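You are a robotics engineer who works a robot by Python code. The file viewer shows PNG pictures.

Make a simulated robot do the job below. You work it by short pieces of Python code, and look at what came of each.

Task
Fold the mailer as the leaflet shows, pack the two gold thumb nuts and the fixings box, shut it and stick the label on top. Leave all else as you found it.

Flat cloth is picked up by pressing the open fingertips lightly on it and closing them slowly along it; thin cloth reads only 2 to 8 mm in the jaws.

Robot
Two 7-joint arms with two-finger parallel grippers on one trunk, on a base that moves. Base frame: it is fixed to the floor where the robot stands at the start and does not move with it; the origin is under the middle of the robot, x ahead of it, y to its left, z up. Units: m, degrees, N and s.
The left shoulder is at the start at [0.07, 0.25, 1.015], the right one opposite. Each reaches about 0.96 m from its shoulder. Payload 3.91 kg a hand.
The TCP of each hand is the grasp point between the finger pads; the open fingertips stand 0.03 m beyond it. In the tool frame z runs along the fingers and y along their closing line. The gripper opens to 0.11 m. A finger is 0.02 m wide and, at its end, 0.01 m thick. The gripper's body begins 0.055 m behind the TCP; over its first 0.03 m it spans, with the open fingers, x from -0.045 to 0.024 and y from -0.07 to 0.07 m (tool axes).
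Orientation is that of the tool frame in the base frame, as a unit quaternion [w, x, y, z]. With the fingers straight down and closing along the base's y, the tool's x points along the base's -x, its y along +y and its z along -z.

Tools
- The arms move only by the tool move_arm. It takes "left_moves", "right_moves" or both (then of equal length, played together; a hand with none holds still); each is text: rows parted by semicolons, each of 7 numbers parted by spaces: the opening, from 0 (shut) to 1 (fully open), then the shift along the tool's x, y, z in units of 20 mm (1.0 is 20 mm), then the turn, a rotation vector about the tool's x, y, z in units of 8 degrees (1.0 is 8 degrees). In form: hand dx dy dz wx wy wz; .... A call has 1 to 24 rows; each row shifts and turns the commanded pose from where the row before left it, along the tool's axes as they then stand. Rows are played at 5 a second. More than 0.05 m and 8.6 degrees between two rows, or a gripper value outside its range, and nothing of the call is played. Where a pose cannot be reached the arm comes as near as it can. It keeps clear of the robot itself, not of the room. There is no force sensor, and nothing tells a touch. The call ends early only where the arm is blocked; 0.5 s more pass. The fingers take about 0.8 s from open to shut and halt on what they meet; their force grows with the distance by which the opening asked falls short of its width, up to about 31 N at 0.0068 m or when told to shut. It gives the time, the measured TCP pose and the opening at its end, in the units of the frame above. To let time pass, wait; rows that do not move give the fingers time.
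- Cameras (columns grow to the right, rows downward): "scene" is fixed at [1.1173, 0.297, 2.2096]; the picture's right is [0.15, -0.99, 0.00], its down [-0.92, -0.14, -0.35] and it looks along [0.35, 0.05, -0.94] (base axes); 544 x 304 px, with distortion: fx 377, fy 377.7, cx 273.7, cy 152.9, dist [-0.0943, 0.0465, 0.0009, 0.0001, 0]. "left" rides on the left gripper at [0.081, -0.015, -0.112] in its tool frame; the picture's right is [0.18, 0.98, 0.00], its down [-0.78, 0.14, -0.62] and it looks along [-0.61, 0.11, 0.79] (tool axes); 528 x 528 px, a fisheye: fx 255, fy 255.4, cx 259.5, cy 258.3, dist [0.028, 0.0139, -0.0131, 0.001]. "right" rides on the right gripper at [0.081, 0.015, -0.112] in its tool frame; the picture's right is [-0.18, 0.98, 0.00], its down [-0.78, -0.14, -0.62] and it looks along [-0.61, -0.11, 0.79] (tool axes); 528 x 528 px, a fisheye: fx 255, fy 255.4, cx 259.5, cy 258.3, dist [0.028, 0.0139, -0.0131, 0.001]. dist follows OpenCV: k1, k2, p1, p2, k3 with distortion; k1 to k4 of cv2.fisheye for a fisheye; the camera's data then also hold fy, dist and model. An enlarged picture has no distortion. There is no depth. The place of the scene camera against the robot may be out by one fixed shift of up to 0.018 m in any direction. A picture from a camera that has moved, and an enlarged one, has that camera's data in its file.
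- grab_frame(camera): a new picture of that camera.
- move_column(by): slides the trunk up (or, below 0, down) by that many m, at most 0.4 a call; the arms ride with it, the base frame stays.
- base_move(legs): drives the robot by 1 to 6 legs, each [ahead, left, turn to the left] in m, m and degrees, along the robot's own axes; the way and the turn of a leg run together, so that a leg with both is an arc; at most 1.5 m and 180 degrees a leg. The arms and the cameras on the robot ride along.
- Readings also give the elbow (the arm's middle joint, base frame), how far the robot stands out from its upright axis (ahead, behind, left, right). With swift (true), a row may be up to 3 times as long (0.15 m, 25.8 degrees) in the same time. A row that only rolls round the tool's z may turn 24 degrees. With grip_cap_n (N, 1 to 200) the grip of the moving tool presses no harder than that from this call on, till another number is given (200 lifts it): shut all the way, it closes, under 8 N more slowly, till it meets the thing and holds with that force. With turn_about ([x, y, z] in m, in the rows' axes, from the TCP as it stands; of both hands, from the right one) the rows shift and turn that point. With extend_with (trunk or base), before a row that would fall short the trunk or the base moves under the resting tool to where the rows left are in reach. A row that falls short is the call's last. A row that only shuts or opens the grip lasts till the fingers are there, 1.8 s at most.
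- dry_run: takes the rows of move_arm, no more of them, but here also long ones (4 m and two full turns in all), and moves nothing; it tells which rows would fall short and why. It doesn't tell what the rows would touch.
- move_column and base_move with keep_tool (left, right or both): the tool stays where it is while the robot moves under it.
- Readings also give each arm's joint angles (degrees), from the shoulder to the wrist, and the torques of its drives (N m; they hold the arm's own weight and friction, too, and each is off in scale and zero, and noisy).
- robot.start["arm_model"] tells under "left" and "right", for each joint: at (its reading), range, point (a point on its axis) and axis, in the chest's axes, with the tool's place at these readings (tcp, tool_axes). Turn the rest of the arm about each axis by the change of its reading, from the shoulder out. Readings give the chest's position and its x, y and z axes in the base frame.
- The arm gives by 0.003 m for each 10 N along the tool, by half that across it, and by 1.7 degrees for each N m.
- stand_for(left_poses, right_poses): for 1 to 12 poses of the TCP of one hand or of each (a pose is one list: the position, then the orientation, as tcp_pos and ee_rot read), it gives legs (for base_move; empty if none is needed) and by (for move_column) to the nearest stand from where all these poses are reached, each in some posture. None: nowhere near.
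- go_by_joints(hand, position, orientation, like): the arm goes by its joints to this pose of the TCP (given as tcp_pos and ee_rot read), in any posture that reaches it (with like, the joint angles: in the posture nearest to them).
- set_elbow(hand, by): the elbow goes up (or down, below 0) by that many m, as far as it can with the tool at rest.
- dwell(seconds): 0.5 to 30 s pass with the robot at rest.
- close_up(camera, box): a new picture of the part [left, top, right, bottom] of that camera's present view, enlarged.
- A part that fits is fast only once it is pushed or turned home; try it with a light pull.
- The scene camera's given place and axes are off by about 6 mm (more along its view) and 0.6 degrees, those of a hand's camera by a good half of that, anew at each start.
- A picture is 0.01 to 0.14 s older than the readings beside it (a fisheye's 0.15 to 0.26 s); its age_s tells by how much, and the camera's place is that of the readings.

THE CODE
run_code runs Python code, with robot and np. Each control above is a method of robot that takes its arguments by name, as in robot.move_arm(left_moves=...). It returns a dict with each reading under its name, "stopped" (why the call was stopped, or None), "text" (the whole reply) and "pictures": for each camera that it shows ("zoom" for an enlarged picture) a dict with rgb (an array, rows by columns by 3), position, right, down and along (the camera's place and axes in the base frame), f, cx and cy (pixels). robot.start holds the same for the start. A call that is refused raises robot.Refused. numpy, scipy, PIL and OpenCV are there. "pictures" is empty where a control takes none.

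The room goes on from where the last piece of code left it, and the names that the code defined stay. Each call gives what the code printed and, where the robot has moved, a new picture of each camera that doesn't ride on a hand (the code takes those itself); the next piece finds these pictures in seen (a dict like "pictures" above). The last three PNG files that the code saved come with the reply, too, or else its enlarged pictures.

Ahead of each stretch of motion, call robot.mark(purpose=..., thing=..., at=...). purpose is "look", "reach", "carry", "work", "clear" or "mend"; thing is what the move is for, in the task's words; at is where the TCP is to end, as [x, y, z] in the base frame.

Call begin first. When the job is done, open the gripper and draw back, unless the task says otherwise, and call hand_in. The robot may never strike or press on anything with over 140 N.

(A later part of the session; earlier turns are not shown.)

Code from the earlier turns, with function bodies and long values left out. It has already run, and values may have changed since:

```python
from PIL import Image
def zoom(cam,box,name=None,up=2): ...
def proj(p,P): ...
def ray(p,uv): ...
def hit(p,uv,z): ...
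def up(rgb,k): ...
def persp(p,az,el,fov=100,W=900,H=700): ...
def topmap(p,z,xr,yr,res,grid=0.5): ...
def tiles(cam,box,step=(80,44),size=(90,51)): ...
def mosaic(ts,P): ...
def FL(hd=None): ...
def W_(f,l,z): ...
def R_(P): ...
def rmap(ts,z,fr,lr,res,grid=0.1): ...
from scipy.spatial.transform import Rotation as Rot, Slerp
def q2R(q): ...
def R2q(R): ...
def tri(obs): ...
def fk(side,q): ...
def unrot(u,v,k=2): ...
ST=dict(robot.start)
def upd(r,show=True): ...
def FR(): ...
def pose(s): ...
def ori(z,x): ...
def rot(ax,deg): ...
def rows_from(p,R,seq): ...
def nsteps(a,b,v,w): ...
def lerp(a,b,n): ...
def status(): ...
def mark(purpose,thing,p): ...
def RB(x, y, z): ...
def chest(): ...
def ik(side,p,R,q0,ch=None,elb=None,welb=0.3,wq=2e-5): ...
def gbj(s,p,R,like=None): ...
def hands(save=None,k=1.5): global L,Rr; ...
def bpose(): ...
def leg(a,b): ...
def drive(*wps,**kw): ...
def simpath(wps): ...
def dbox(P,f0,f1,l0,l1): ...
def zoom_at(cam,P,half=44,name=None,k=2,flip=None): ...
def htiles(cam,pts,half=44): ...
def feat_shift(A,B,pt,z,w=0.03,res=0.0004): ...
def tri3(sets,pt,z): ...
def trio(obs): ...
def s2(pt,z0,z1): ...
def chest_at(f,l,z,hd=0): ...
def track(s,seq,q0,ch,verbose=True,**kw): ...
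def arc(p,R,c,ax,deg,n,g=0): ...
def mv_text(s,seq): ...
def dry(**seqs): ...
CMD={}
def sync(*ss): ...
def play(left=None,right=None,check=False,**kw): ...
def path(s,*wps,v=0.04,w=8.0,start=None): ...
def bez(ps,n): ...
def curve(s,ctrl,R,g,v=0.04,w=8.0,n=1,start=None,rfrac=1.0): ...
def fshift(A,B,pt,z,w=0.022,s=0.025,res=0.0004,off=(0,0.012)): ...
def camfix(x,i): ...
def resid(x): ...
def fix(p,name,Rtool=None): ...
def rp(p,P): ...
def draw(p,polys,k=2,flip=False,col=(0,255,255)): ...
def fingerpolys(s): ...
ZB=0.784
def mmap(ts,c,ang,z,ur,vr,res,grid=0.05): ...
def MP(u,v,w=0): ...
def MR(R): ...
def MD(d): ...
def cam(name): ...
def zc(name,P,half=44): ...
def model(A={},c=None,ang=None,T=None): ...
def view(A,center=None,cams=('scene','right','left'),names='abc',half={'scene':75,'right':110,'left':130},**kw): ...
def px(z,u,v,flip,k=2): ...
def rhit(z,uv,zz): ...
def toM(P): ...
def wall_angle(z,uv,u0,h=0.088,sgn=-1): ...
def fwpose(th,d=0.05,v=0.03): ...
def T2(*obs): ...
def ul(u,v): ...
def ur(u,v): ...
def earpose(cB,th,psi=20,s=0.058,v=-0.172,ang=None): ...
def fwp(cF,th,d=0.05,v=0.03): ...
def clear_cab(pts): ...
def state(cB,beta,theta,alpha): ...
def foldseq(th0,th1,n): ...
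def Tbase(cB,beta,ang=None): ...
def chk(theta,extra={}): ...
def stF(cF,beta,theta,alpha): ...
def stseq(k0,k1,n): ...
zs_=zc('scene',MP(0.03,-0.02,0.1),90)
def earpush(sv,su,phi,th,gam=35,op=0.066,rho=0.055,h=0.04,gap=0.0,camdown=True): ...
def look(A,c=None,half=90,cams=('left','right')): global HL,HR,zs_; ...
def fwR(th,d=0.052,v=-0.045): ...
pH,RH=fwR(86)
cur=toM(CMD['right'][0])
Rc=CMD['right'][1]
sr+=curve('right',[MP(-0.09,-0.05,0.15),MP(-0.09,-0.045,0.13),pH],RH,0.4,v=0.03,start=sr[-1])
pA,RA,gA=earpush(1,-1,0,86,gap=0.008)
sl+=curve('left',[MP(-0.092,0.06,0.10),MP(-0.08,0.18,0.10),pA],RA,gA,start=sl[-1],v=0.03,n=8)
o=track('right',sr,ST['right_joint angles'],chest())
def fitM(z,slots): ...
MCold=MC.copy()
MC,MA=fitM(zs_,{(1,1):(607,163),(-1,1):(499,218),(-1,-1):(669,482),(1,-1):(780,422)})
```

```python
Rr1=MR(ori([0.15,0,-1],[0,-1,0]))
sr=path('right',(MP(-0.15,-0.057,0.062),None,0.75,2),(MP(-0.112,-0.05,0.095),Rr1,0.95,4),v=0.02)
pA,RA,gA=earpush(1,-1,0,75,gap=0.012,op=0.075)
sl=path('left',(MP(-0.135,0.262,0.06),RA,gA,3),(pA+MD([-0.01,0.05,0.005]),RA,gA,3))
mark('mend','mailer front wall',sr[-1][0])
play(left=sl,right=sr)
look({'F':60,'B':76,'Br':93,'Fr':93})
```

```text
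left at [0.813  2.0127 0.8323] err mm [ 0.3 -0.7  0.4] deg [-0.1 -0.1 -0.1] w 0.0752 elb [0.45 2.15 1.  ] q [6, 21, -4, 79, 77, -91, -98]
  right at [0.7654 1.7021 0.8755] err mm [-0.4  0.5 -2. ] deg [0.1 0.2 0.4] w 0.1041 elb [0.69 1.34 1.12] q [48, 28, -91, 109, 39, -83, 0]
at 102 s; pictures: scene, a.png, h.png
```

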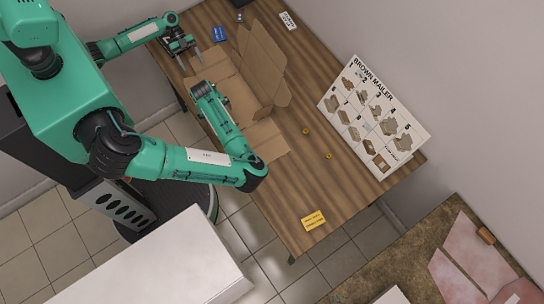

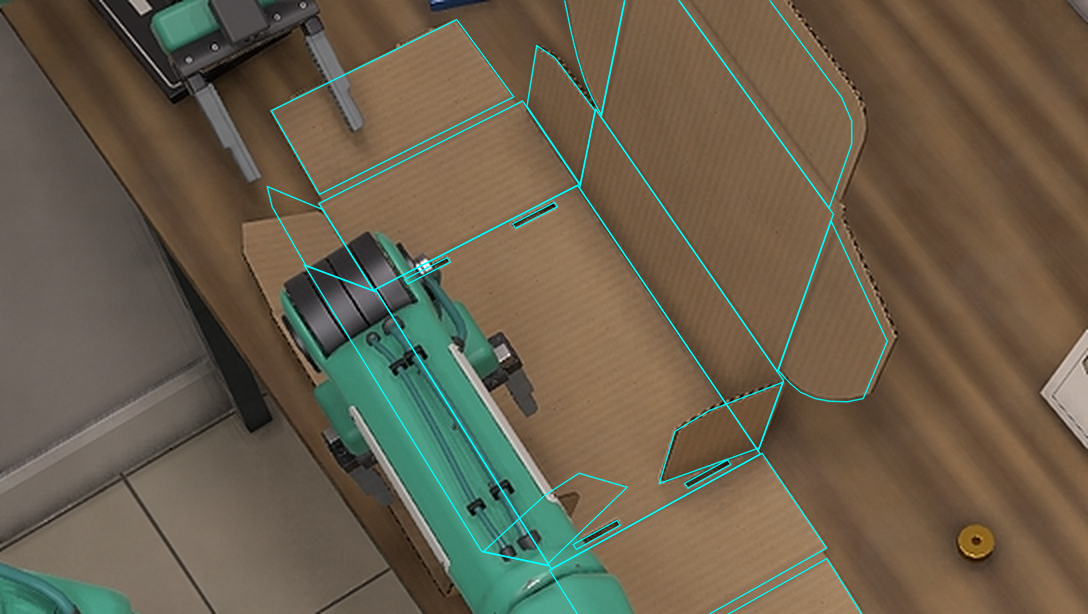

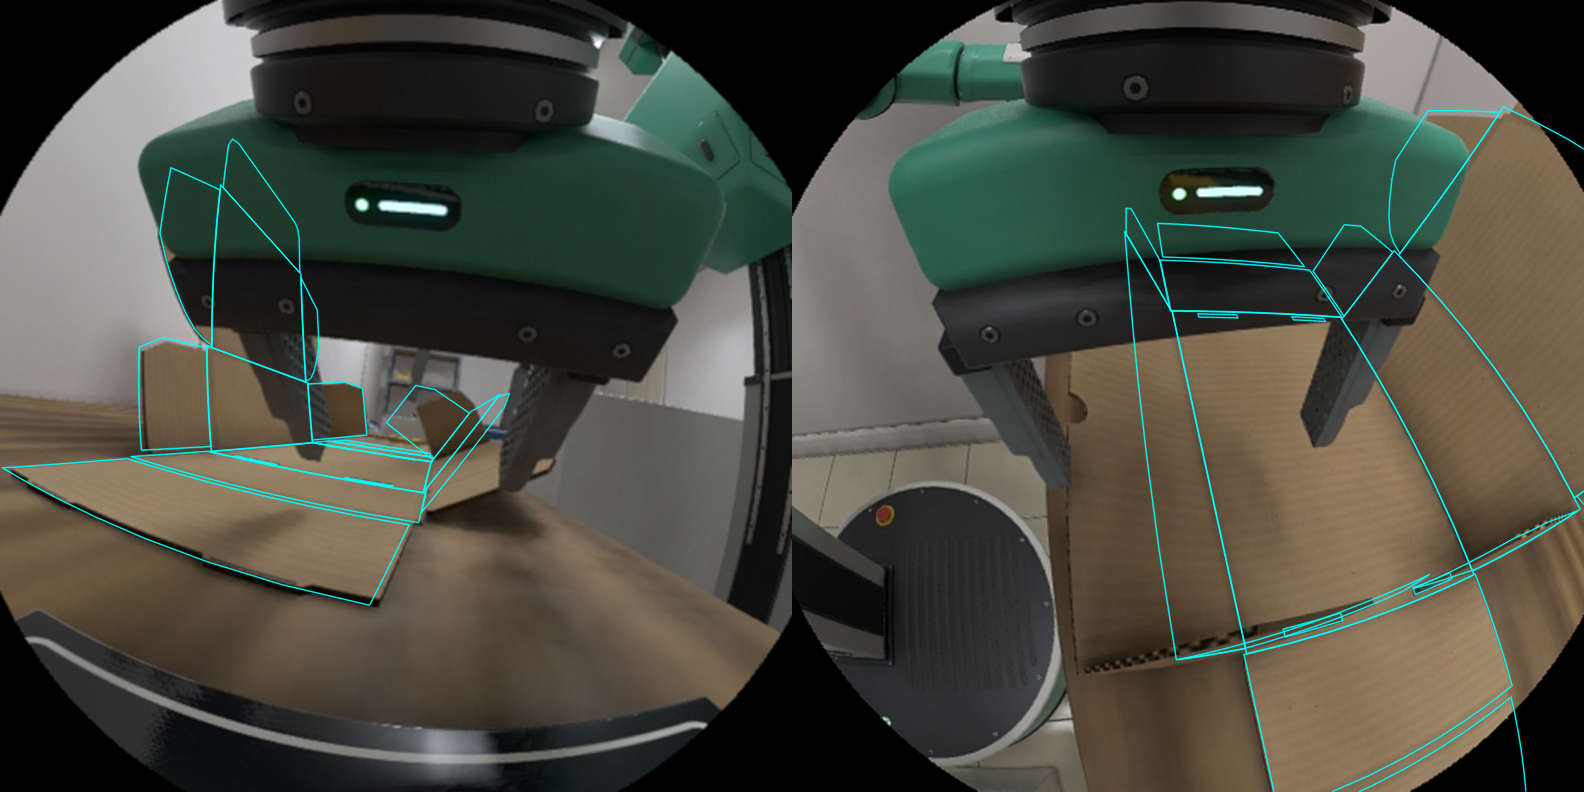

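```python
print(wall_angle(HR,ur(1070,560),-0.0865), wall_angle(zs_,px(zs_,300,350,False),-0.0865))
pG,RG=fwR(32.5,d=0.074,v=-0.05); pP,_=fwR(32.5,d=0.128,v=-0.05)
sr=curve('right',[MP(-0.18,-0.05,0.11),pP],RG,0.027/0.11,v=0.03)+lerp((pP,RG,0.027/0.11),(pG,RG,0.027/0.11),3)
o=track('right',sr,ST['right_joint angles'],chest()); print('cab',[round(float(clear_cab(x[2])),2) for x in o])
dry(right=sr)
```

```text
(np.float64(27.022577957770363), np.float64(-0.08396832245250238)) (np.float64(31.603645004688612), np.float64(0.08812965050311772))
0 [ 47.  28. -94. 112.  30. -85.   5.] e 0.000 elb [0.69 1.34 1.12]
3 [  42.   26. -104.  117.    0.  -94.   17.] e 0.000 elb [0.67 1.35 1.09]
6 [  37.   21. -115.  110.  -26. -102.   25.] e 0.000 elb [0.64 1.38 1.06]
9 [  39.   21. -113.  103.  -23.  -95.   27.] e 0.000 elb [0.65 1.38 1.07]
cab [0.24, 0.22, 0.21, 0.19, 0.17, 0.16, 0.14, 0.15, 0.15, 0.16]
every row is in reach
at 102 s; pictures: scene
```

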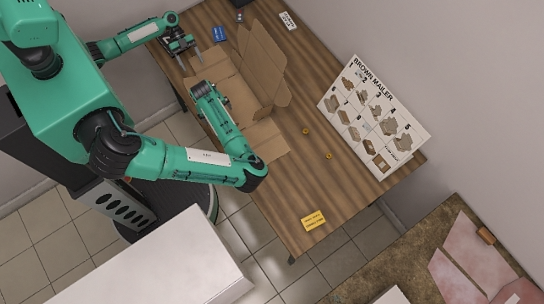

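```python
mark('mend','mailer front wall',pG)
play(right=sr[:-3])
zr_=zc('right',MP(-0.16,-0.05,0.04),100)
Image.fromarray(draw(zr_,list(model({'F':27,'Fr':93}).values())+fingerpolys('right'),2,True)).save('b.png')
```

```text
right at [0.6812 1.7085 0.8504] err mm [-2.3  2.3 -1.9] deg [ 0.   0.1 -0.1] w 0.0269 elb [0.65 1.38 1.06] q [37, 21, -115, 110, -26, -103, 26]
at 104 s; pictures: scene, b.png
```

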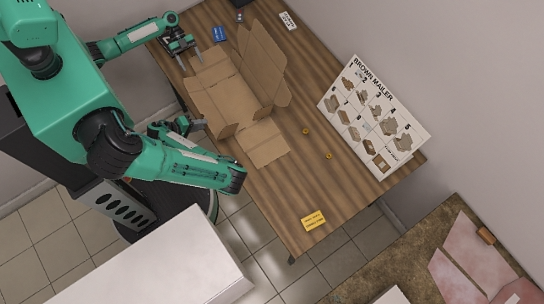

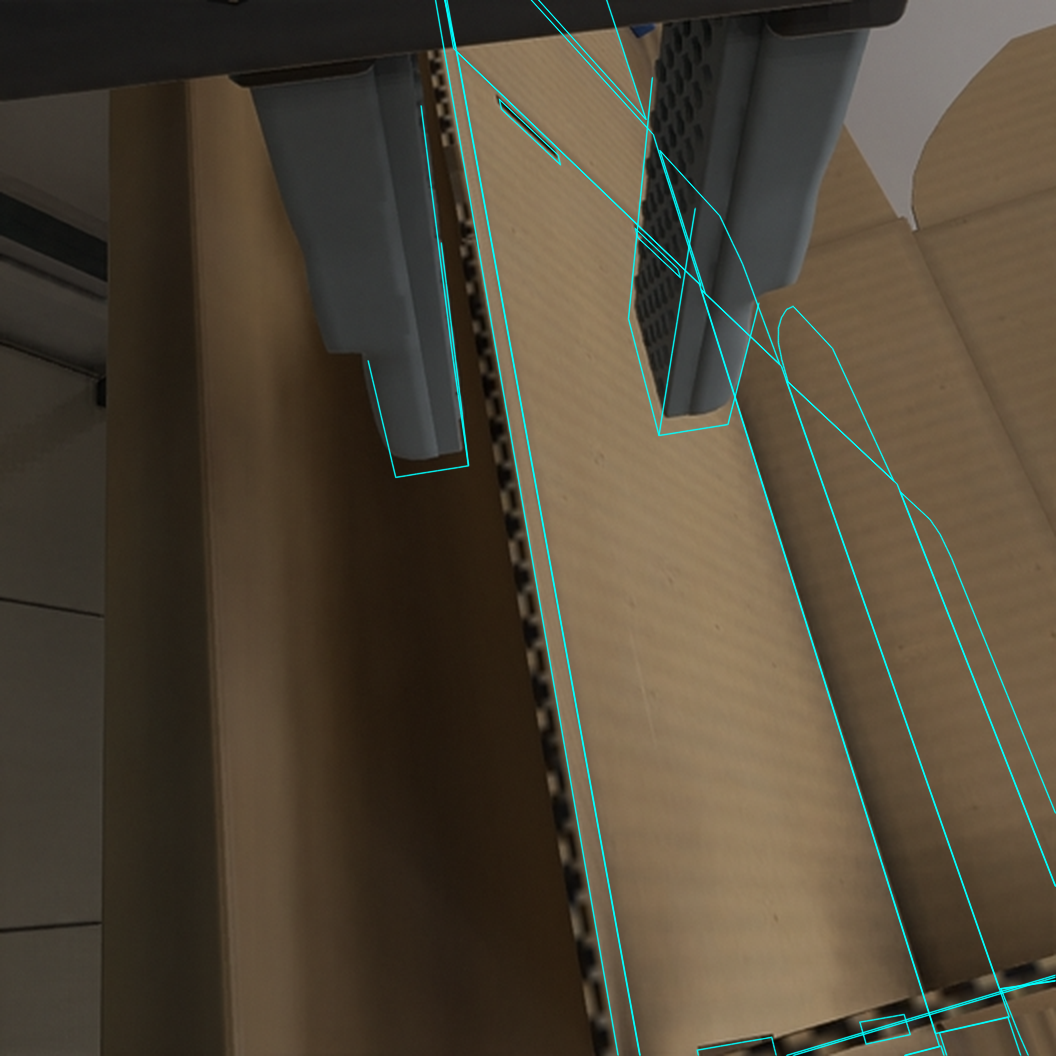

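```python
mark('mend','mailer front wall',pG)
play(right=sr[-3:]+[(pG,RG,0.0)])
MC0,MA0=MC.copy(),MA; MC1,MA1=np.array([0.825,1.70]),0.0
sr=[]
for t in np.linspace(0,1,10)[1:]:
    MC=MC0+(MC1-MC0)*t; MA=MA0+(MA1-MA0)*t; sr.append((*fwR(32.5+(90-32.5)*t,d=0.074,v=-0.05),0))
pA,RA,gA=earpush(1,-1,0,89,gap=0.012,op=0.07)
sl=path('left',(pA+MD([0,0.055,0.005]),RA,gA,9))
mark('mend','mailer front wall',sr[-1][0])
play(left=sl,right=sr)
look({'F':90,'B':76,'Br':93,'Fr':93})
```

```text
right at [0.7278 1.7032 0.8206] err mm [-1.1 -0.4 -2.7] deg [-0.   0.1 -0. ] w 0.0025 elb [0.65 1.38 1.06] q [39, 21, -114, 103, -24, -95, 27]
  left at [0.7605 1.9698 0.8372] err mm [1.2 0.9 0.7] deg [-0.1  0.  -0. ] w 0.0704 elb [0.39 2.13 0.99] q [-4, 19, -3, 92, 74, -87, -92]
  right at [0.7375 1.6506 0.8574] err mm [-1.   0.6 -0.1] deg [-0.2 -0.3  0.4] w 0.0029 elb [0.69 1.3  1.16] q [52, 35, -98, 110, 49, -75, -4]
at 108 s; pictures: scene, a.png, h.png
```

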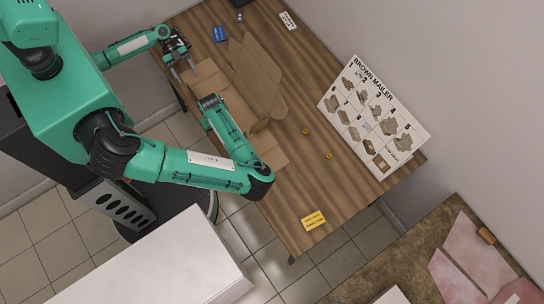

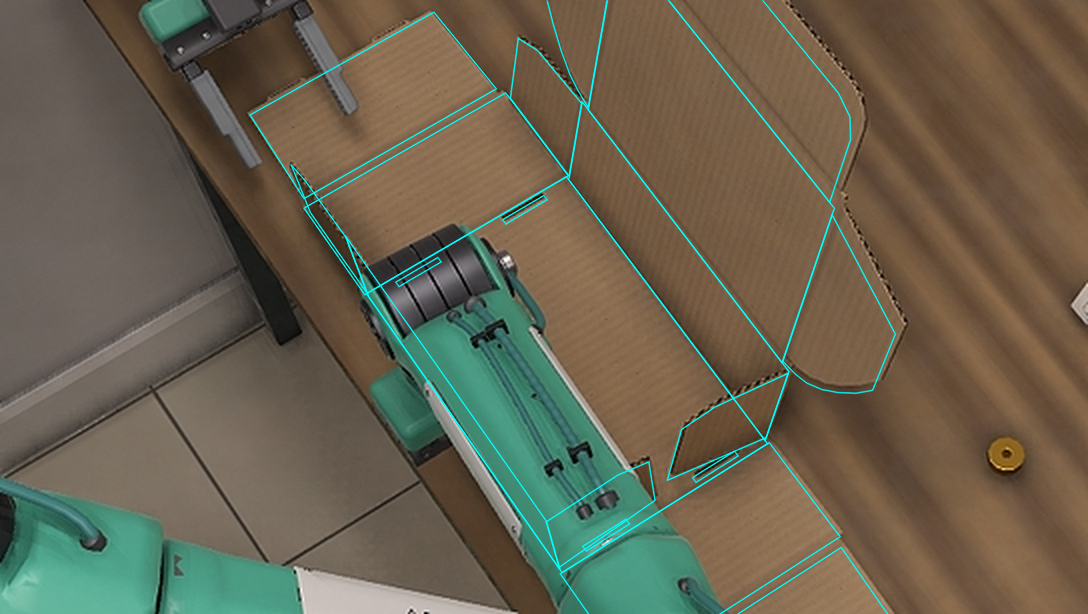

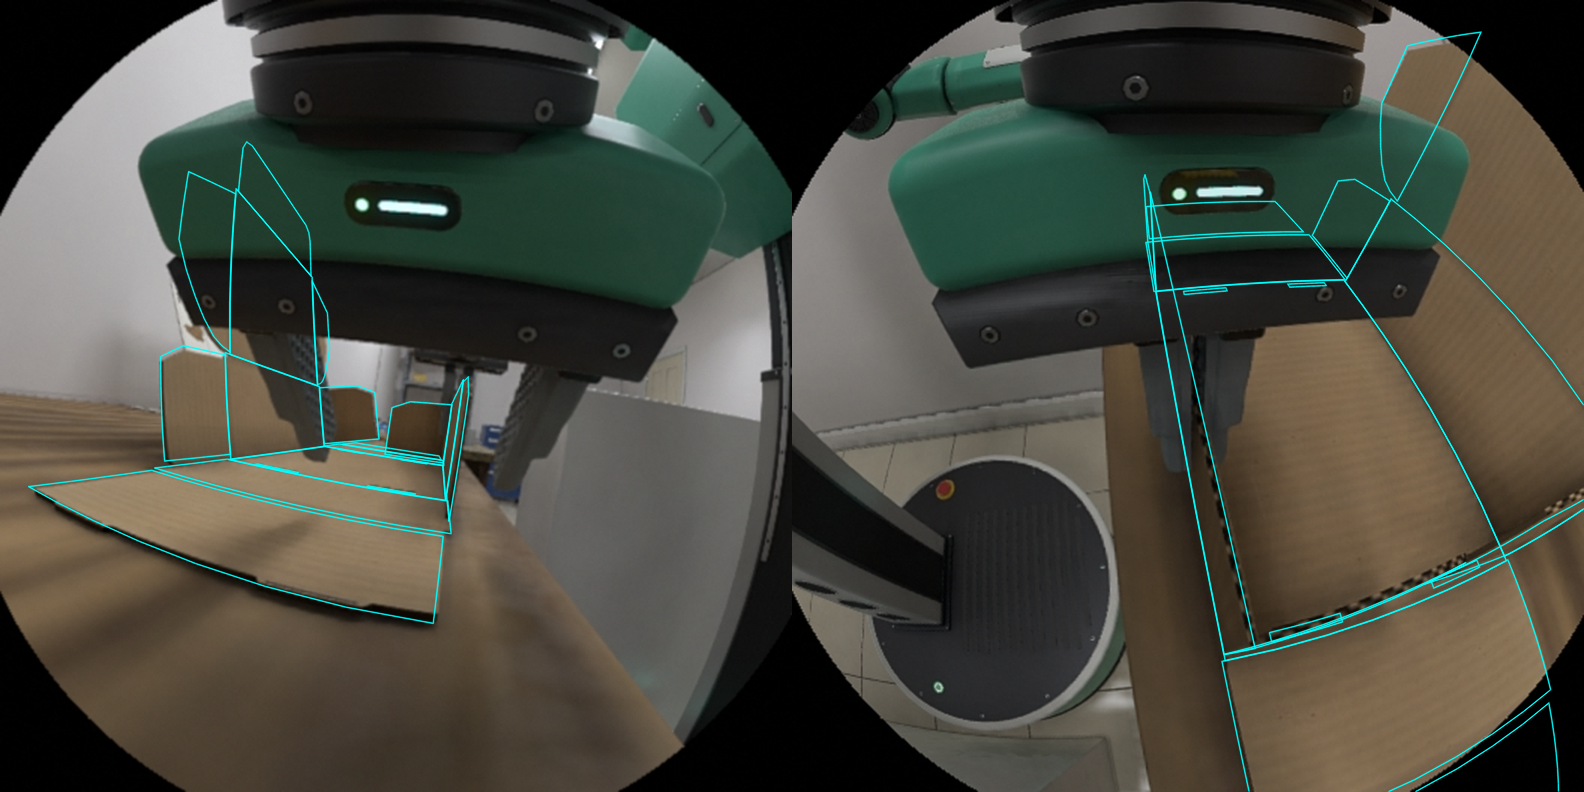

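```python
MC=np.array([0.8245,1.7008]); MA=0.0
s0=path('left',earpush(1,-1,0,90,gap=0.006),v=0.03)
s1=[earpush(1,-1,ph,90) for ph in np.linspace(8,141,12)]
mark('work','mailer left front ear',s1[-1][0])
play(left=s0+s1)
pA,RA,gA=earpush(1,1,0,74,gap=0.010)
cur=toM(CMD['left'][0]); pA_out=pA+MD([0,0.048,0.005])
s2=curve('left',[MP(cur[0]+0.01,0.27,0.055),MP(0.03,0.28,0.055),pA_out],RA,gA,v=0.035)
mark('reach','mailer left back ear',pA)
play(left=s2)
look({'F':90,'B':74,'Br':93,'Fr':93,'Fl':93})
```

```text
left at [0.8132 1.82   0.8328] err mm [-0.6  2.1  1. ] deg [-0.1 -0.1 -0.3] w 0.0659 elb [0.45 2.05 0.97] q [5, 7, -14, 86, 63, -80, -85]
  left at [0.9036 1.9627 0.8341] err mm [3.6 0.  2.1] deg [-0.3  0.  -0.3] w 0.066 elb [0.53 2.11 1.01] q [18, 15, -8, 66, 73, -87, -96]
at 113 s; pictures: scene, a.png, h.png
```

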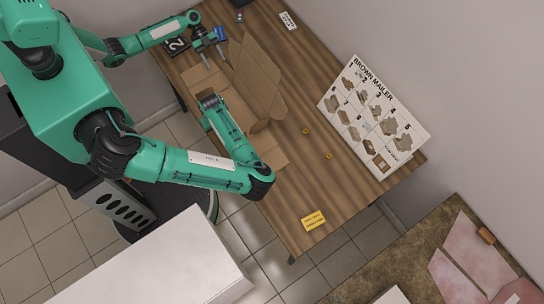

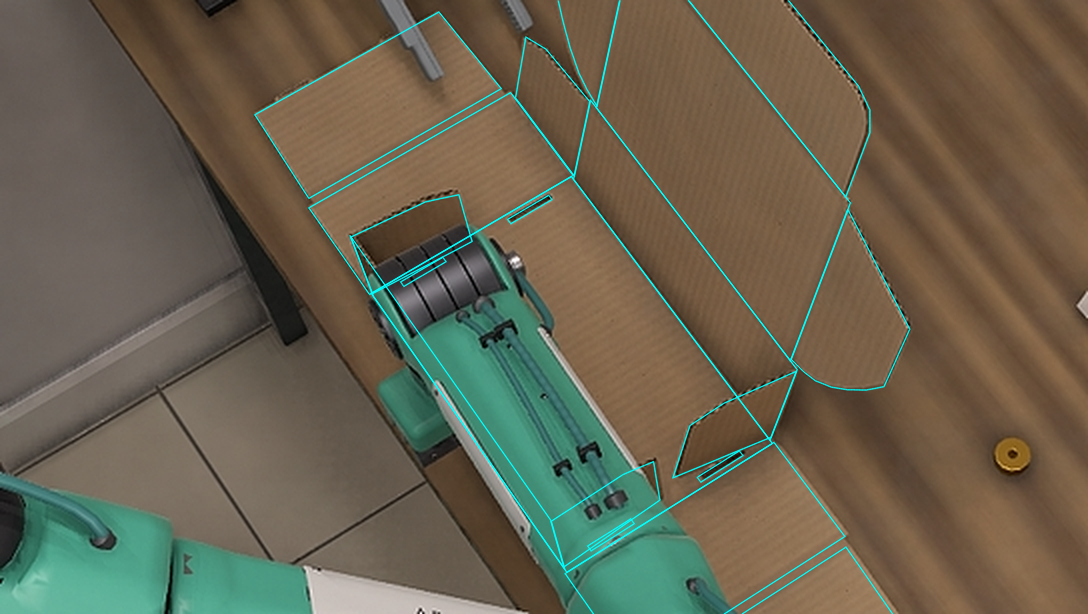

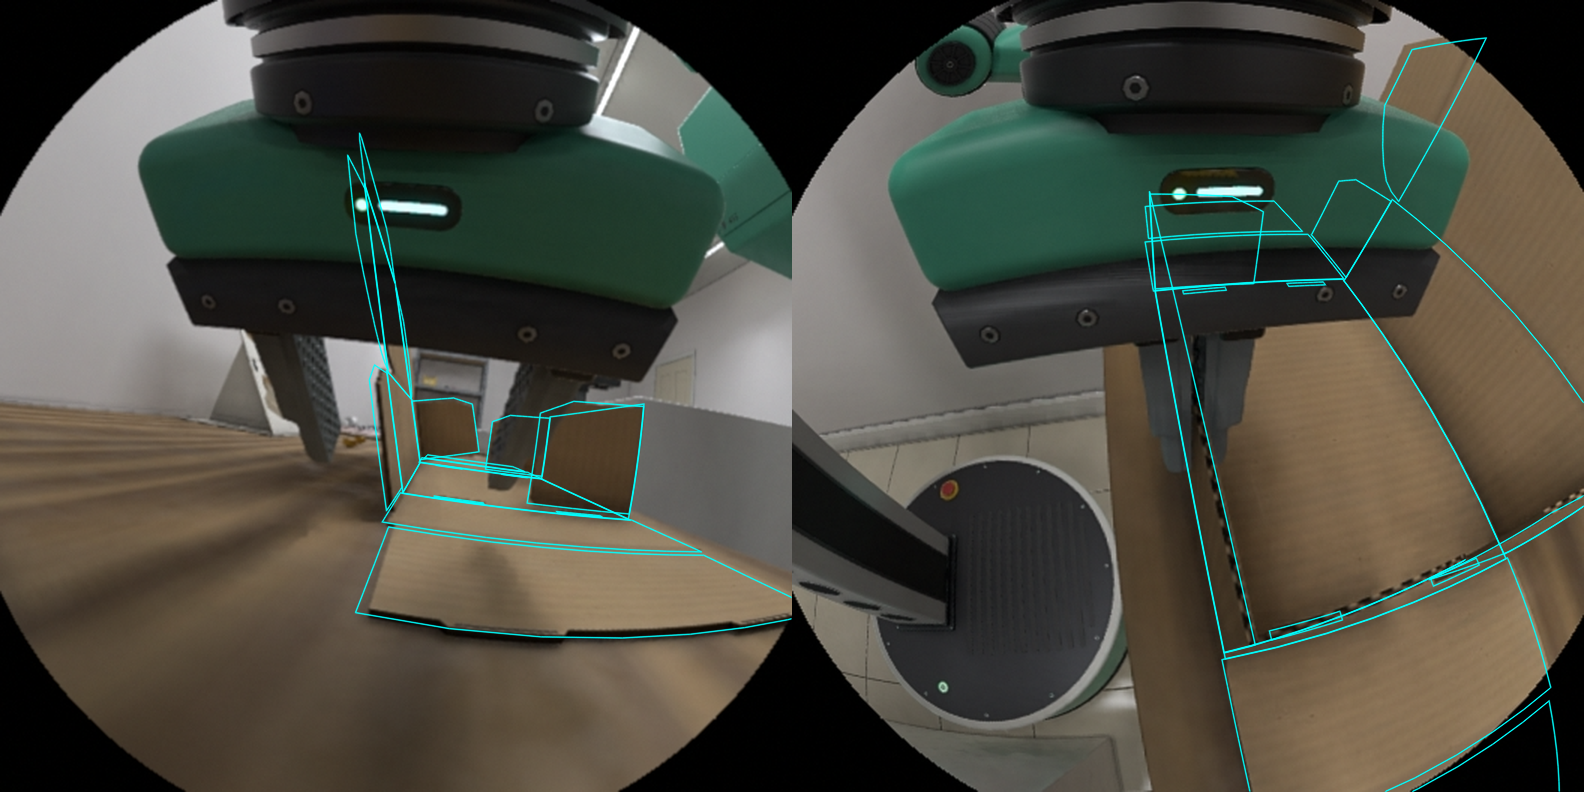

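```python
s0=path('left',earpush(1,1,0,74,gap=0.005),v=0.03)
s1=[earpush(1,1,ph,74+15*min(1,ph/30)) for ph in np.linspace(6,141,13)]
mark('work','mailer left back ear',s1[-1][0])
play(left=s0+s1)
def side(sv,r,w,gam,op,u=0.0):
    """pose with the upper/inner finger's inner tip edge at (r,w) from the side crease"""
    g=np.radians(gam); z=np.array([0,-sv*np.cos(g),-np.sin(g)]); c=np.array([0,-sv*np.sin(g),np.cos(g)])
    tip=np.array([u,sv*(0.133+r),w])
    return MP(*(tip-0.029*z-c*op/2)),MR(ori(z,[-1,0,0])),op/0.11
pS,RS,_=side(1,0.20,0.010,52,0)
cur=toM(CMD['left'][0]); Rc=CMD['left'][1]
mid=(MP(cur[0],0.20,0.075),Rc,0.5)
s2=path('left',mid,v=0.035)
s2+=curve('left',[MP(0.0,0.27,0.125),MP(0,0.35,0.12),pS+[0,0,0.035]],RS,0,start=s2[-1],v=0.03)+lerp((pS+[0,0,0.035],RS,0),(pS,RS,0),2)
HOLD=CMD['right']
def tilt(h,sv,deg):
    c=MP(0,-sv*0.133,0); Rm=rot(MD([1,0,0]),sv*deg); return (c+Rm@(h[0]-c),Rm@h[1],h[2])
sr=[HOLD]*(len(s2)-6)+[tilt(HOLD,1,d) for d in np.linspace(0,5,7)[1:]]
o=track('left',s2,ST['left_joint angles'],chest())
print('max l',max(x[2][:,1].max() for x in o))
```

```text
left at [0.8385 1.8188 0.8323] err mm [ 2.6  0.9 -0.1] deg [-0.2 -0.  -0.2] w 0.0659 elb [0.47 2.05 0.97] q [8, 7, -15, 82, 64, -80, -85]
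0 [  8.   9. -13.  83.  65. -81. -85.] e 0.000 elb [0.47 2.06 0.98]
3 [  7.  14.  -8.  87.  68. -86. -78.] e 0.000 elb [0.46 2.09 0.98]
6 [  5.  15.  -4.  93.  65. -90. -54.] e 0.000 elb [0.45 2.11 0.98]
9 [  5.  17.   1.  94.  62. -94. -32.] e 0.000 elb [0.45 2.12 0.99]
12 [  6.  17.   4.  91.  58. -98. -14.] e 0.000 elb [0.45 2.12 0.99]
15 [  7.  16.   4.  84.  53. -97.  -5.] e 0.000 elb [0.46 2.11 0.99]
16 [  7.  16.   4.  82.  53. -95.  -7.] e 0.000 elb [0.46 2.11 0.99]
max l 2.1689005160219934
at 116 s; pictures: scene
```

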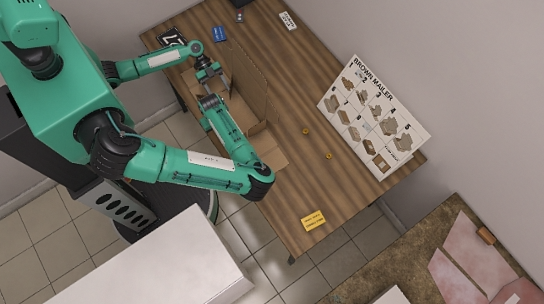

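```python
mark('reach','mailer left side wall',pS)
play(left=s2,right=sr)
look(None)
zl_=zc('left',MP(0,0.30,0.02),110); Image.fromarray(draw(zl_,fingerpolys('left'),2,True)).save('b.png')
```

```text
left at [0.8272 2.0502 0.8153] err mm [ 2.7 -1.5 -0.1] deg [-0.5 -0.3 -0.3] w 0.0001 elb [0.46 2.11 0.99] q [7, 15, 4, 82, 53, -95, -7]
  right at [0.7372 1.6427 0.8624] err mm [-1.3 -0.4 -2. ] deg [-0.5  0.   0.2] w 0.0029 elb [0.68 1.27 1.16] q [52, 38, -97, 112, 50, -70, -6]
at 120 s; pictures: scene, a.png, h.png, b.png
```

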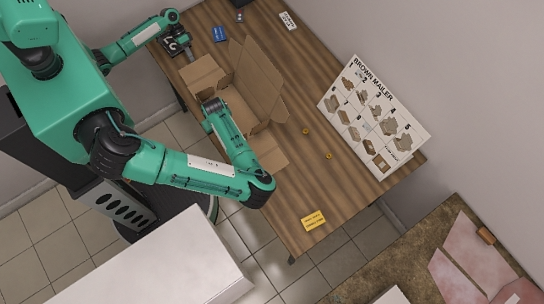

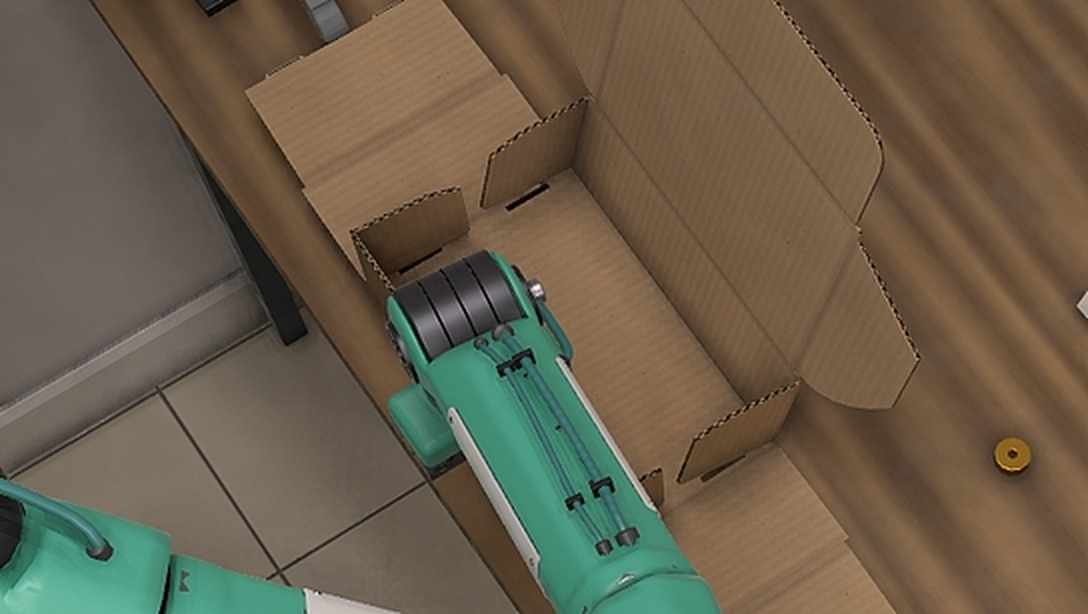

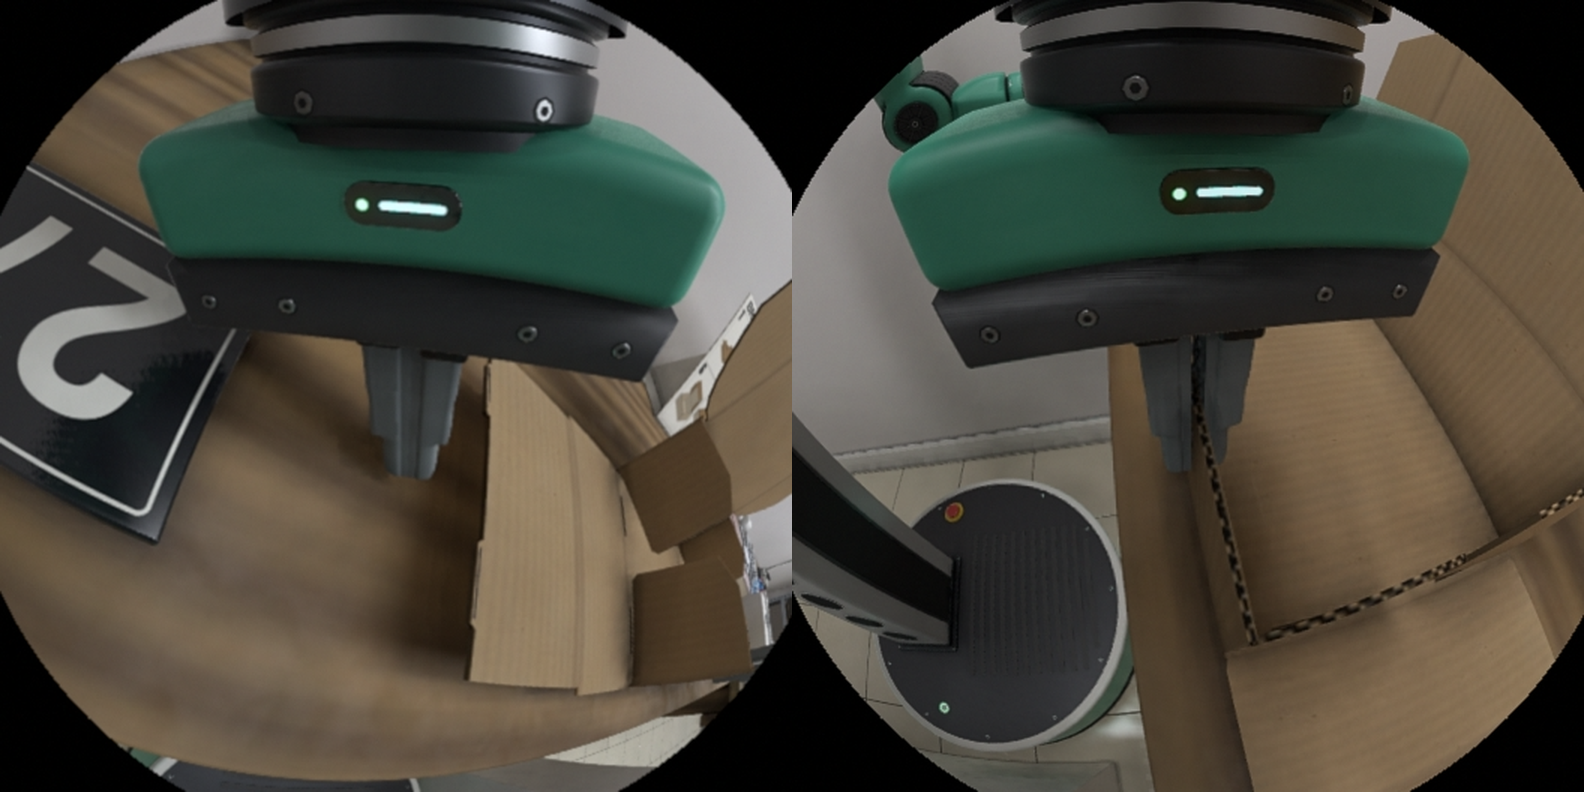

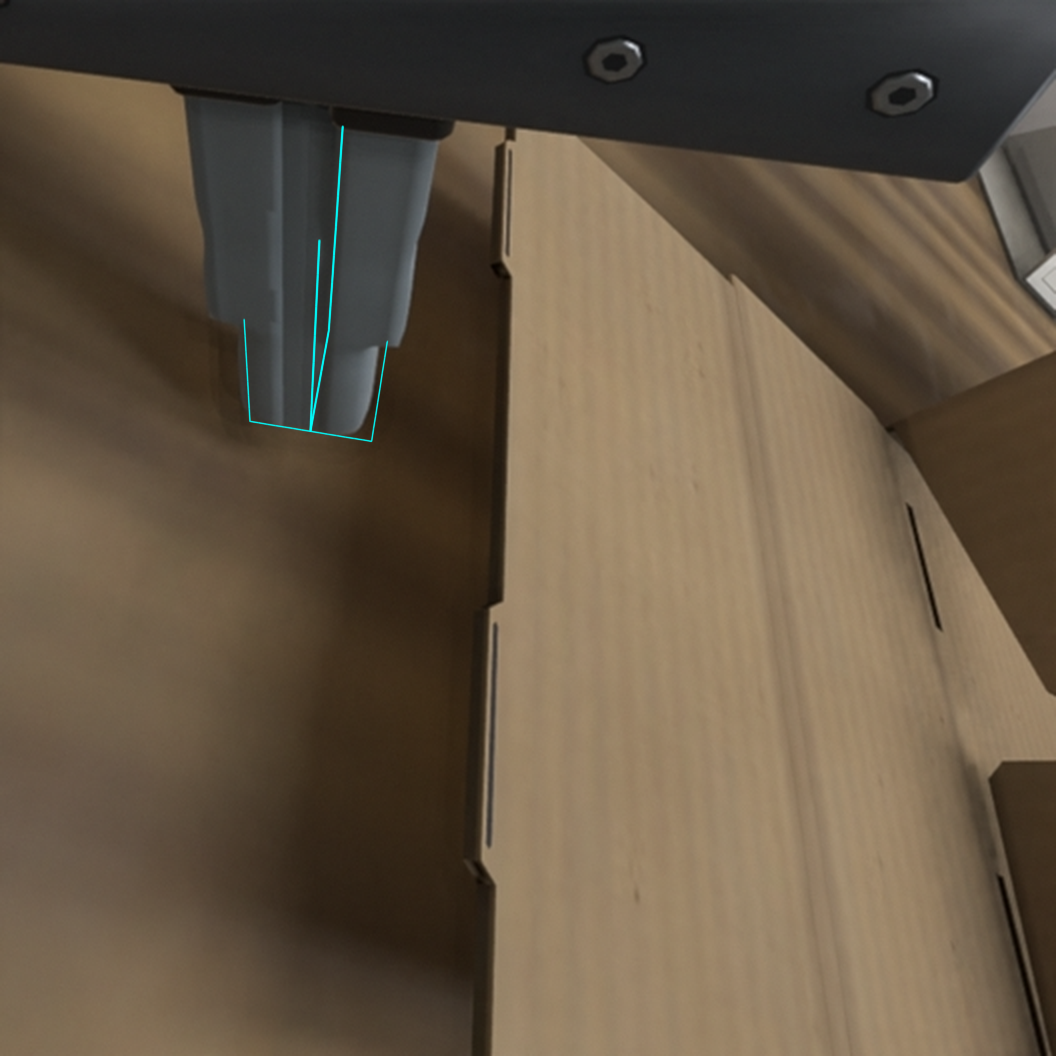

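```python
def hitv(z,uv,v):
    c=toM(R_(z['position'])); d=rot('z',-MA)@R_(ray(z,uv)); return c+d*(v-c[1])/d[1]
print(hitv(zl_,px(zl_,505,450,True),0.311),hitv(zl_,px(zl_,492,1000,True),0.311))
P,e=T2((zs_,px(zs_,247,90,False)),(HL,ul(470,680))); print(toM(P),e)
def scoop(sv,phi,gam,d):
    g=np.radians(gam); ph=np.radians(phi); z=np.array([-np.cos(g),-np.sin(g)]); c=np.array([-np.sin(g),np.cos(g)])
    e=np.array([np.cos(ph),np.sin(ph)]); n=np.array([np.sin(ph),-np.cos(ph)])
    if phi<=gam: T=0.181*e+0.0015*n+d*z-0.0095*c
    else: T=(0.181-d)*e+(0.0015+0.003)*n-0.0065*c+0.003*z*min(1,(phi-gam)/30)
    return side(sv,T[0],T[1],gam,0)
for ph,g,d in[(8,52,0.018),(10,52,0.02),(20,48,.023),(30,44,.026),(40,40,.028),(50,41,.03),(70,43,.032),(88,45,.033)]:
    p,R,_=scoop(1,ph,g,d); print(ph,(toM(p+R[:,2]*0.029)-[0,.133,0]).round(4))
```

```text
[-0.00867646  0.311       0.03329938] [-0.07590889  0.311       0.03413022]
[-0.08108542  0.31090537  0.03498173] 0.0014607431005315794
8 [0.     0.1759 0.0037]
10 [0.     0.1737 0.0083]
20 [0.     0.1623 0.037 ]
30 [0.     0.1454 0.0643]
40 [0.     0.1243 0.0899]
50 [0.     0.1041 0.1073]
70 [0.     0.0576 0.1319]
88 [0.     0.0121 0.141 ]
at 120 s; pictures: none, as the robot has not moved
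```

```python
def sc(sv,ph): return scoop(sv,ph,np.interp(ph,[10,40,88],[52,40,45]),np.interp(ph,[10,40,88],[.02,.028,.034]))
sl=path('left',sc(1,10.5),v=0.015)+[sc(1,p) for p in(14,19,25,32,39,46,53,60)]
n0=len(sl)-8
sr=[CMD['right']]*n0+[tilt(HOLD,1,d) for d in(4,2.5,1,0)]
mark('work','mailer left side wall',sl[-1][0])
play(left=sl,right=sr)
look({'F':90,'B':76,'Br':93,'Fr':93,'Fl':94,'Bl':93,'Sl':60},c=MP(0,0.05,0.06))
```

```text
left at [0.8249 1.9378 0.9219] err mm [ 0.4  0.3 -2.1] deg [-0.2 -0.1  0.3] w 0.0001 elb [0.46 2.07 0.98] q [6, 10, 0, 99, 59, -100, 10]
  right at [0.7369 1.6493 0.8552] err mm [-1.6 -0.7 -2.3] deg [-0.  -0.4  0.2] w 0.0029 elb [0.69 1.3  1.16] q [52, 35, -98, 111, 48, -75, -4]
at 123 s; pictures: scene, a.png, h.png
```

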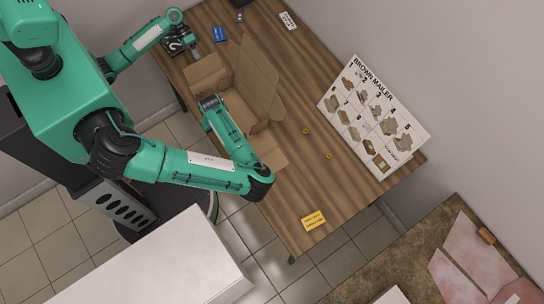

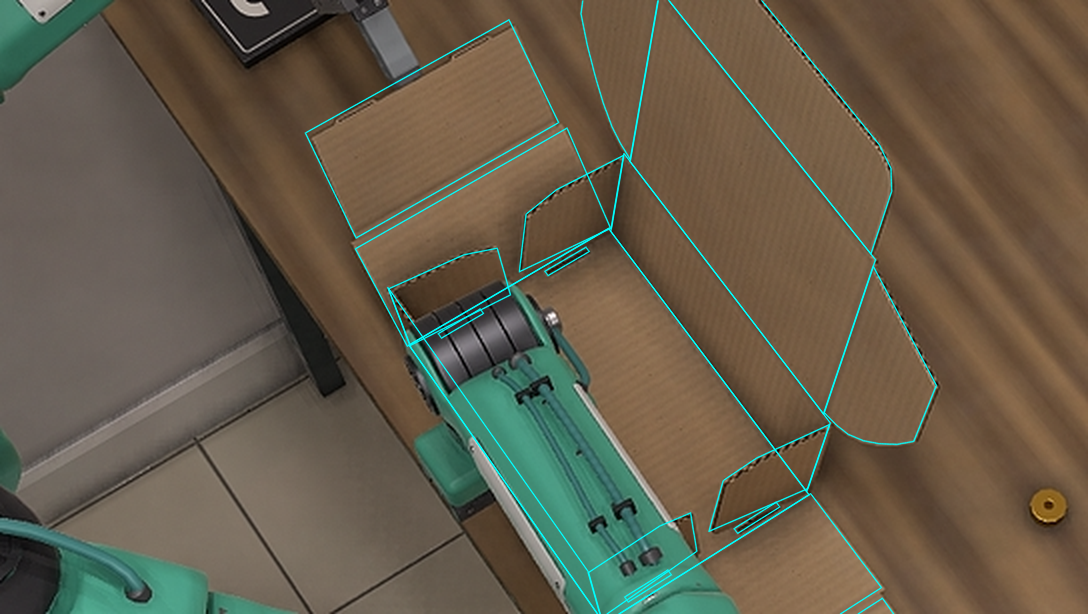

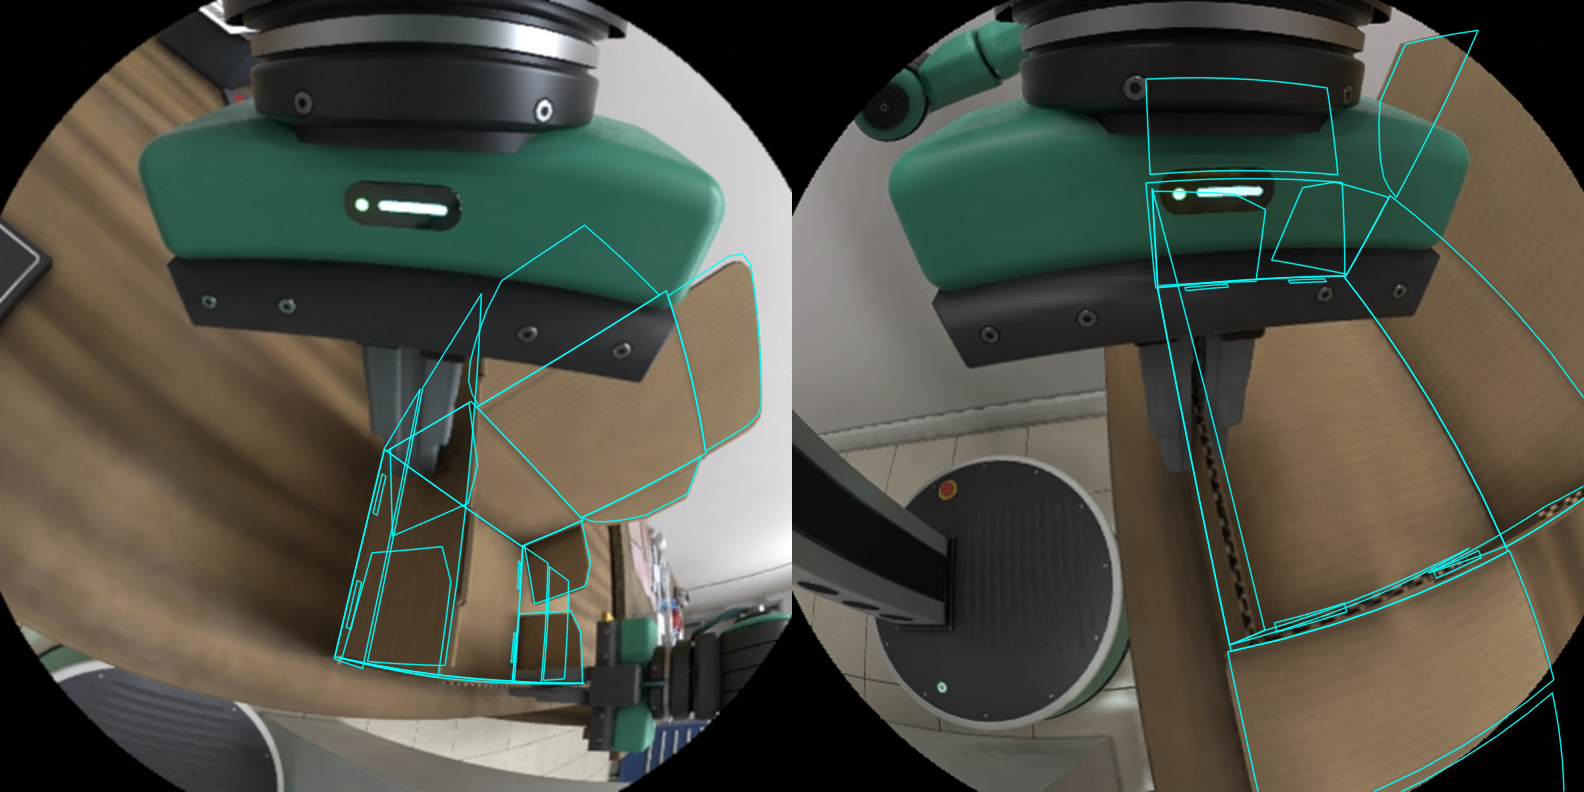

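```python
def roll(sv,io,di=0.055,u=0.0,Or=None,gam=None):
    gam=np.interp(io,[0,45,90,135,180],[45,55,70,82,90]) if gam is None else gam; i=np.radians(io); g=np.radians(gam)
    e=np.array([-np.sin(i),np.cos(i)]); n=np.array([np.cos(i),np.sin(i)])
    T=np.array([0,0.088])+0.007*np.array([-np.sin(i/2),np.cos(i/2)])+di*e+n*(0.0015+max(0,0.006*np.sin(g-i)))
    if Or is None: Or=np.interp(io,[0,75,105,180],[0.012,0.016,0.003,0.0015])
    op=max(0,(Or-T[0])/np.sin(g))
    return side(sv,T[0],T[1],gam,op,u)
sl=[sc(1,p) for p in(67,74,81,87)]+[roll(1,i) for i in(8,18,28,38,48,58,68,76)]
HOLD=(*fwR(88.5,d=0.074,v=-0.0508),0)
print([round(x[2]*0.11,3) for x in sl])
mark('work','mailer left side wall',sl[-1][0])
play(left=sl,right=[HOLD])
look({'F':88.5,'B':76,'Br':93,'Fr':93,'Fl':92,'Bl':92,'Sl':90,'Il':76},c=MP(0,0.05,0.06),half=60)
```

```text
[0.0, 0.0, 0.0, 0.0, np.float64(0.021), np.float64(0.035), np.float64(0.048), np.float64(0.059), np.float64(0.068), np.float64(0.075), np.float64(0.079), np.float64(0.08)]
  left at [0.8254 1.8249 0.9016] err mm [ 0.9 -0.2  1.2] deg [-0.3 -0.3  0.1] w 0.0799 elb [0.48 2.03 0.97] q [10, 4, -21, 101, 32, -98, 26]
  right at [0.734  1.6502 0.8556] err mm [-2.1  0.2 -1.9] deg [-0.1 -0.2 -0.2] w 0.0029 elb [0.69 1.3  1.15] q [52, 35, -98, 111, 46, -75, -3]
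at 126 s; pictures: scene, a.png, h.png
```

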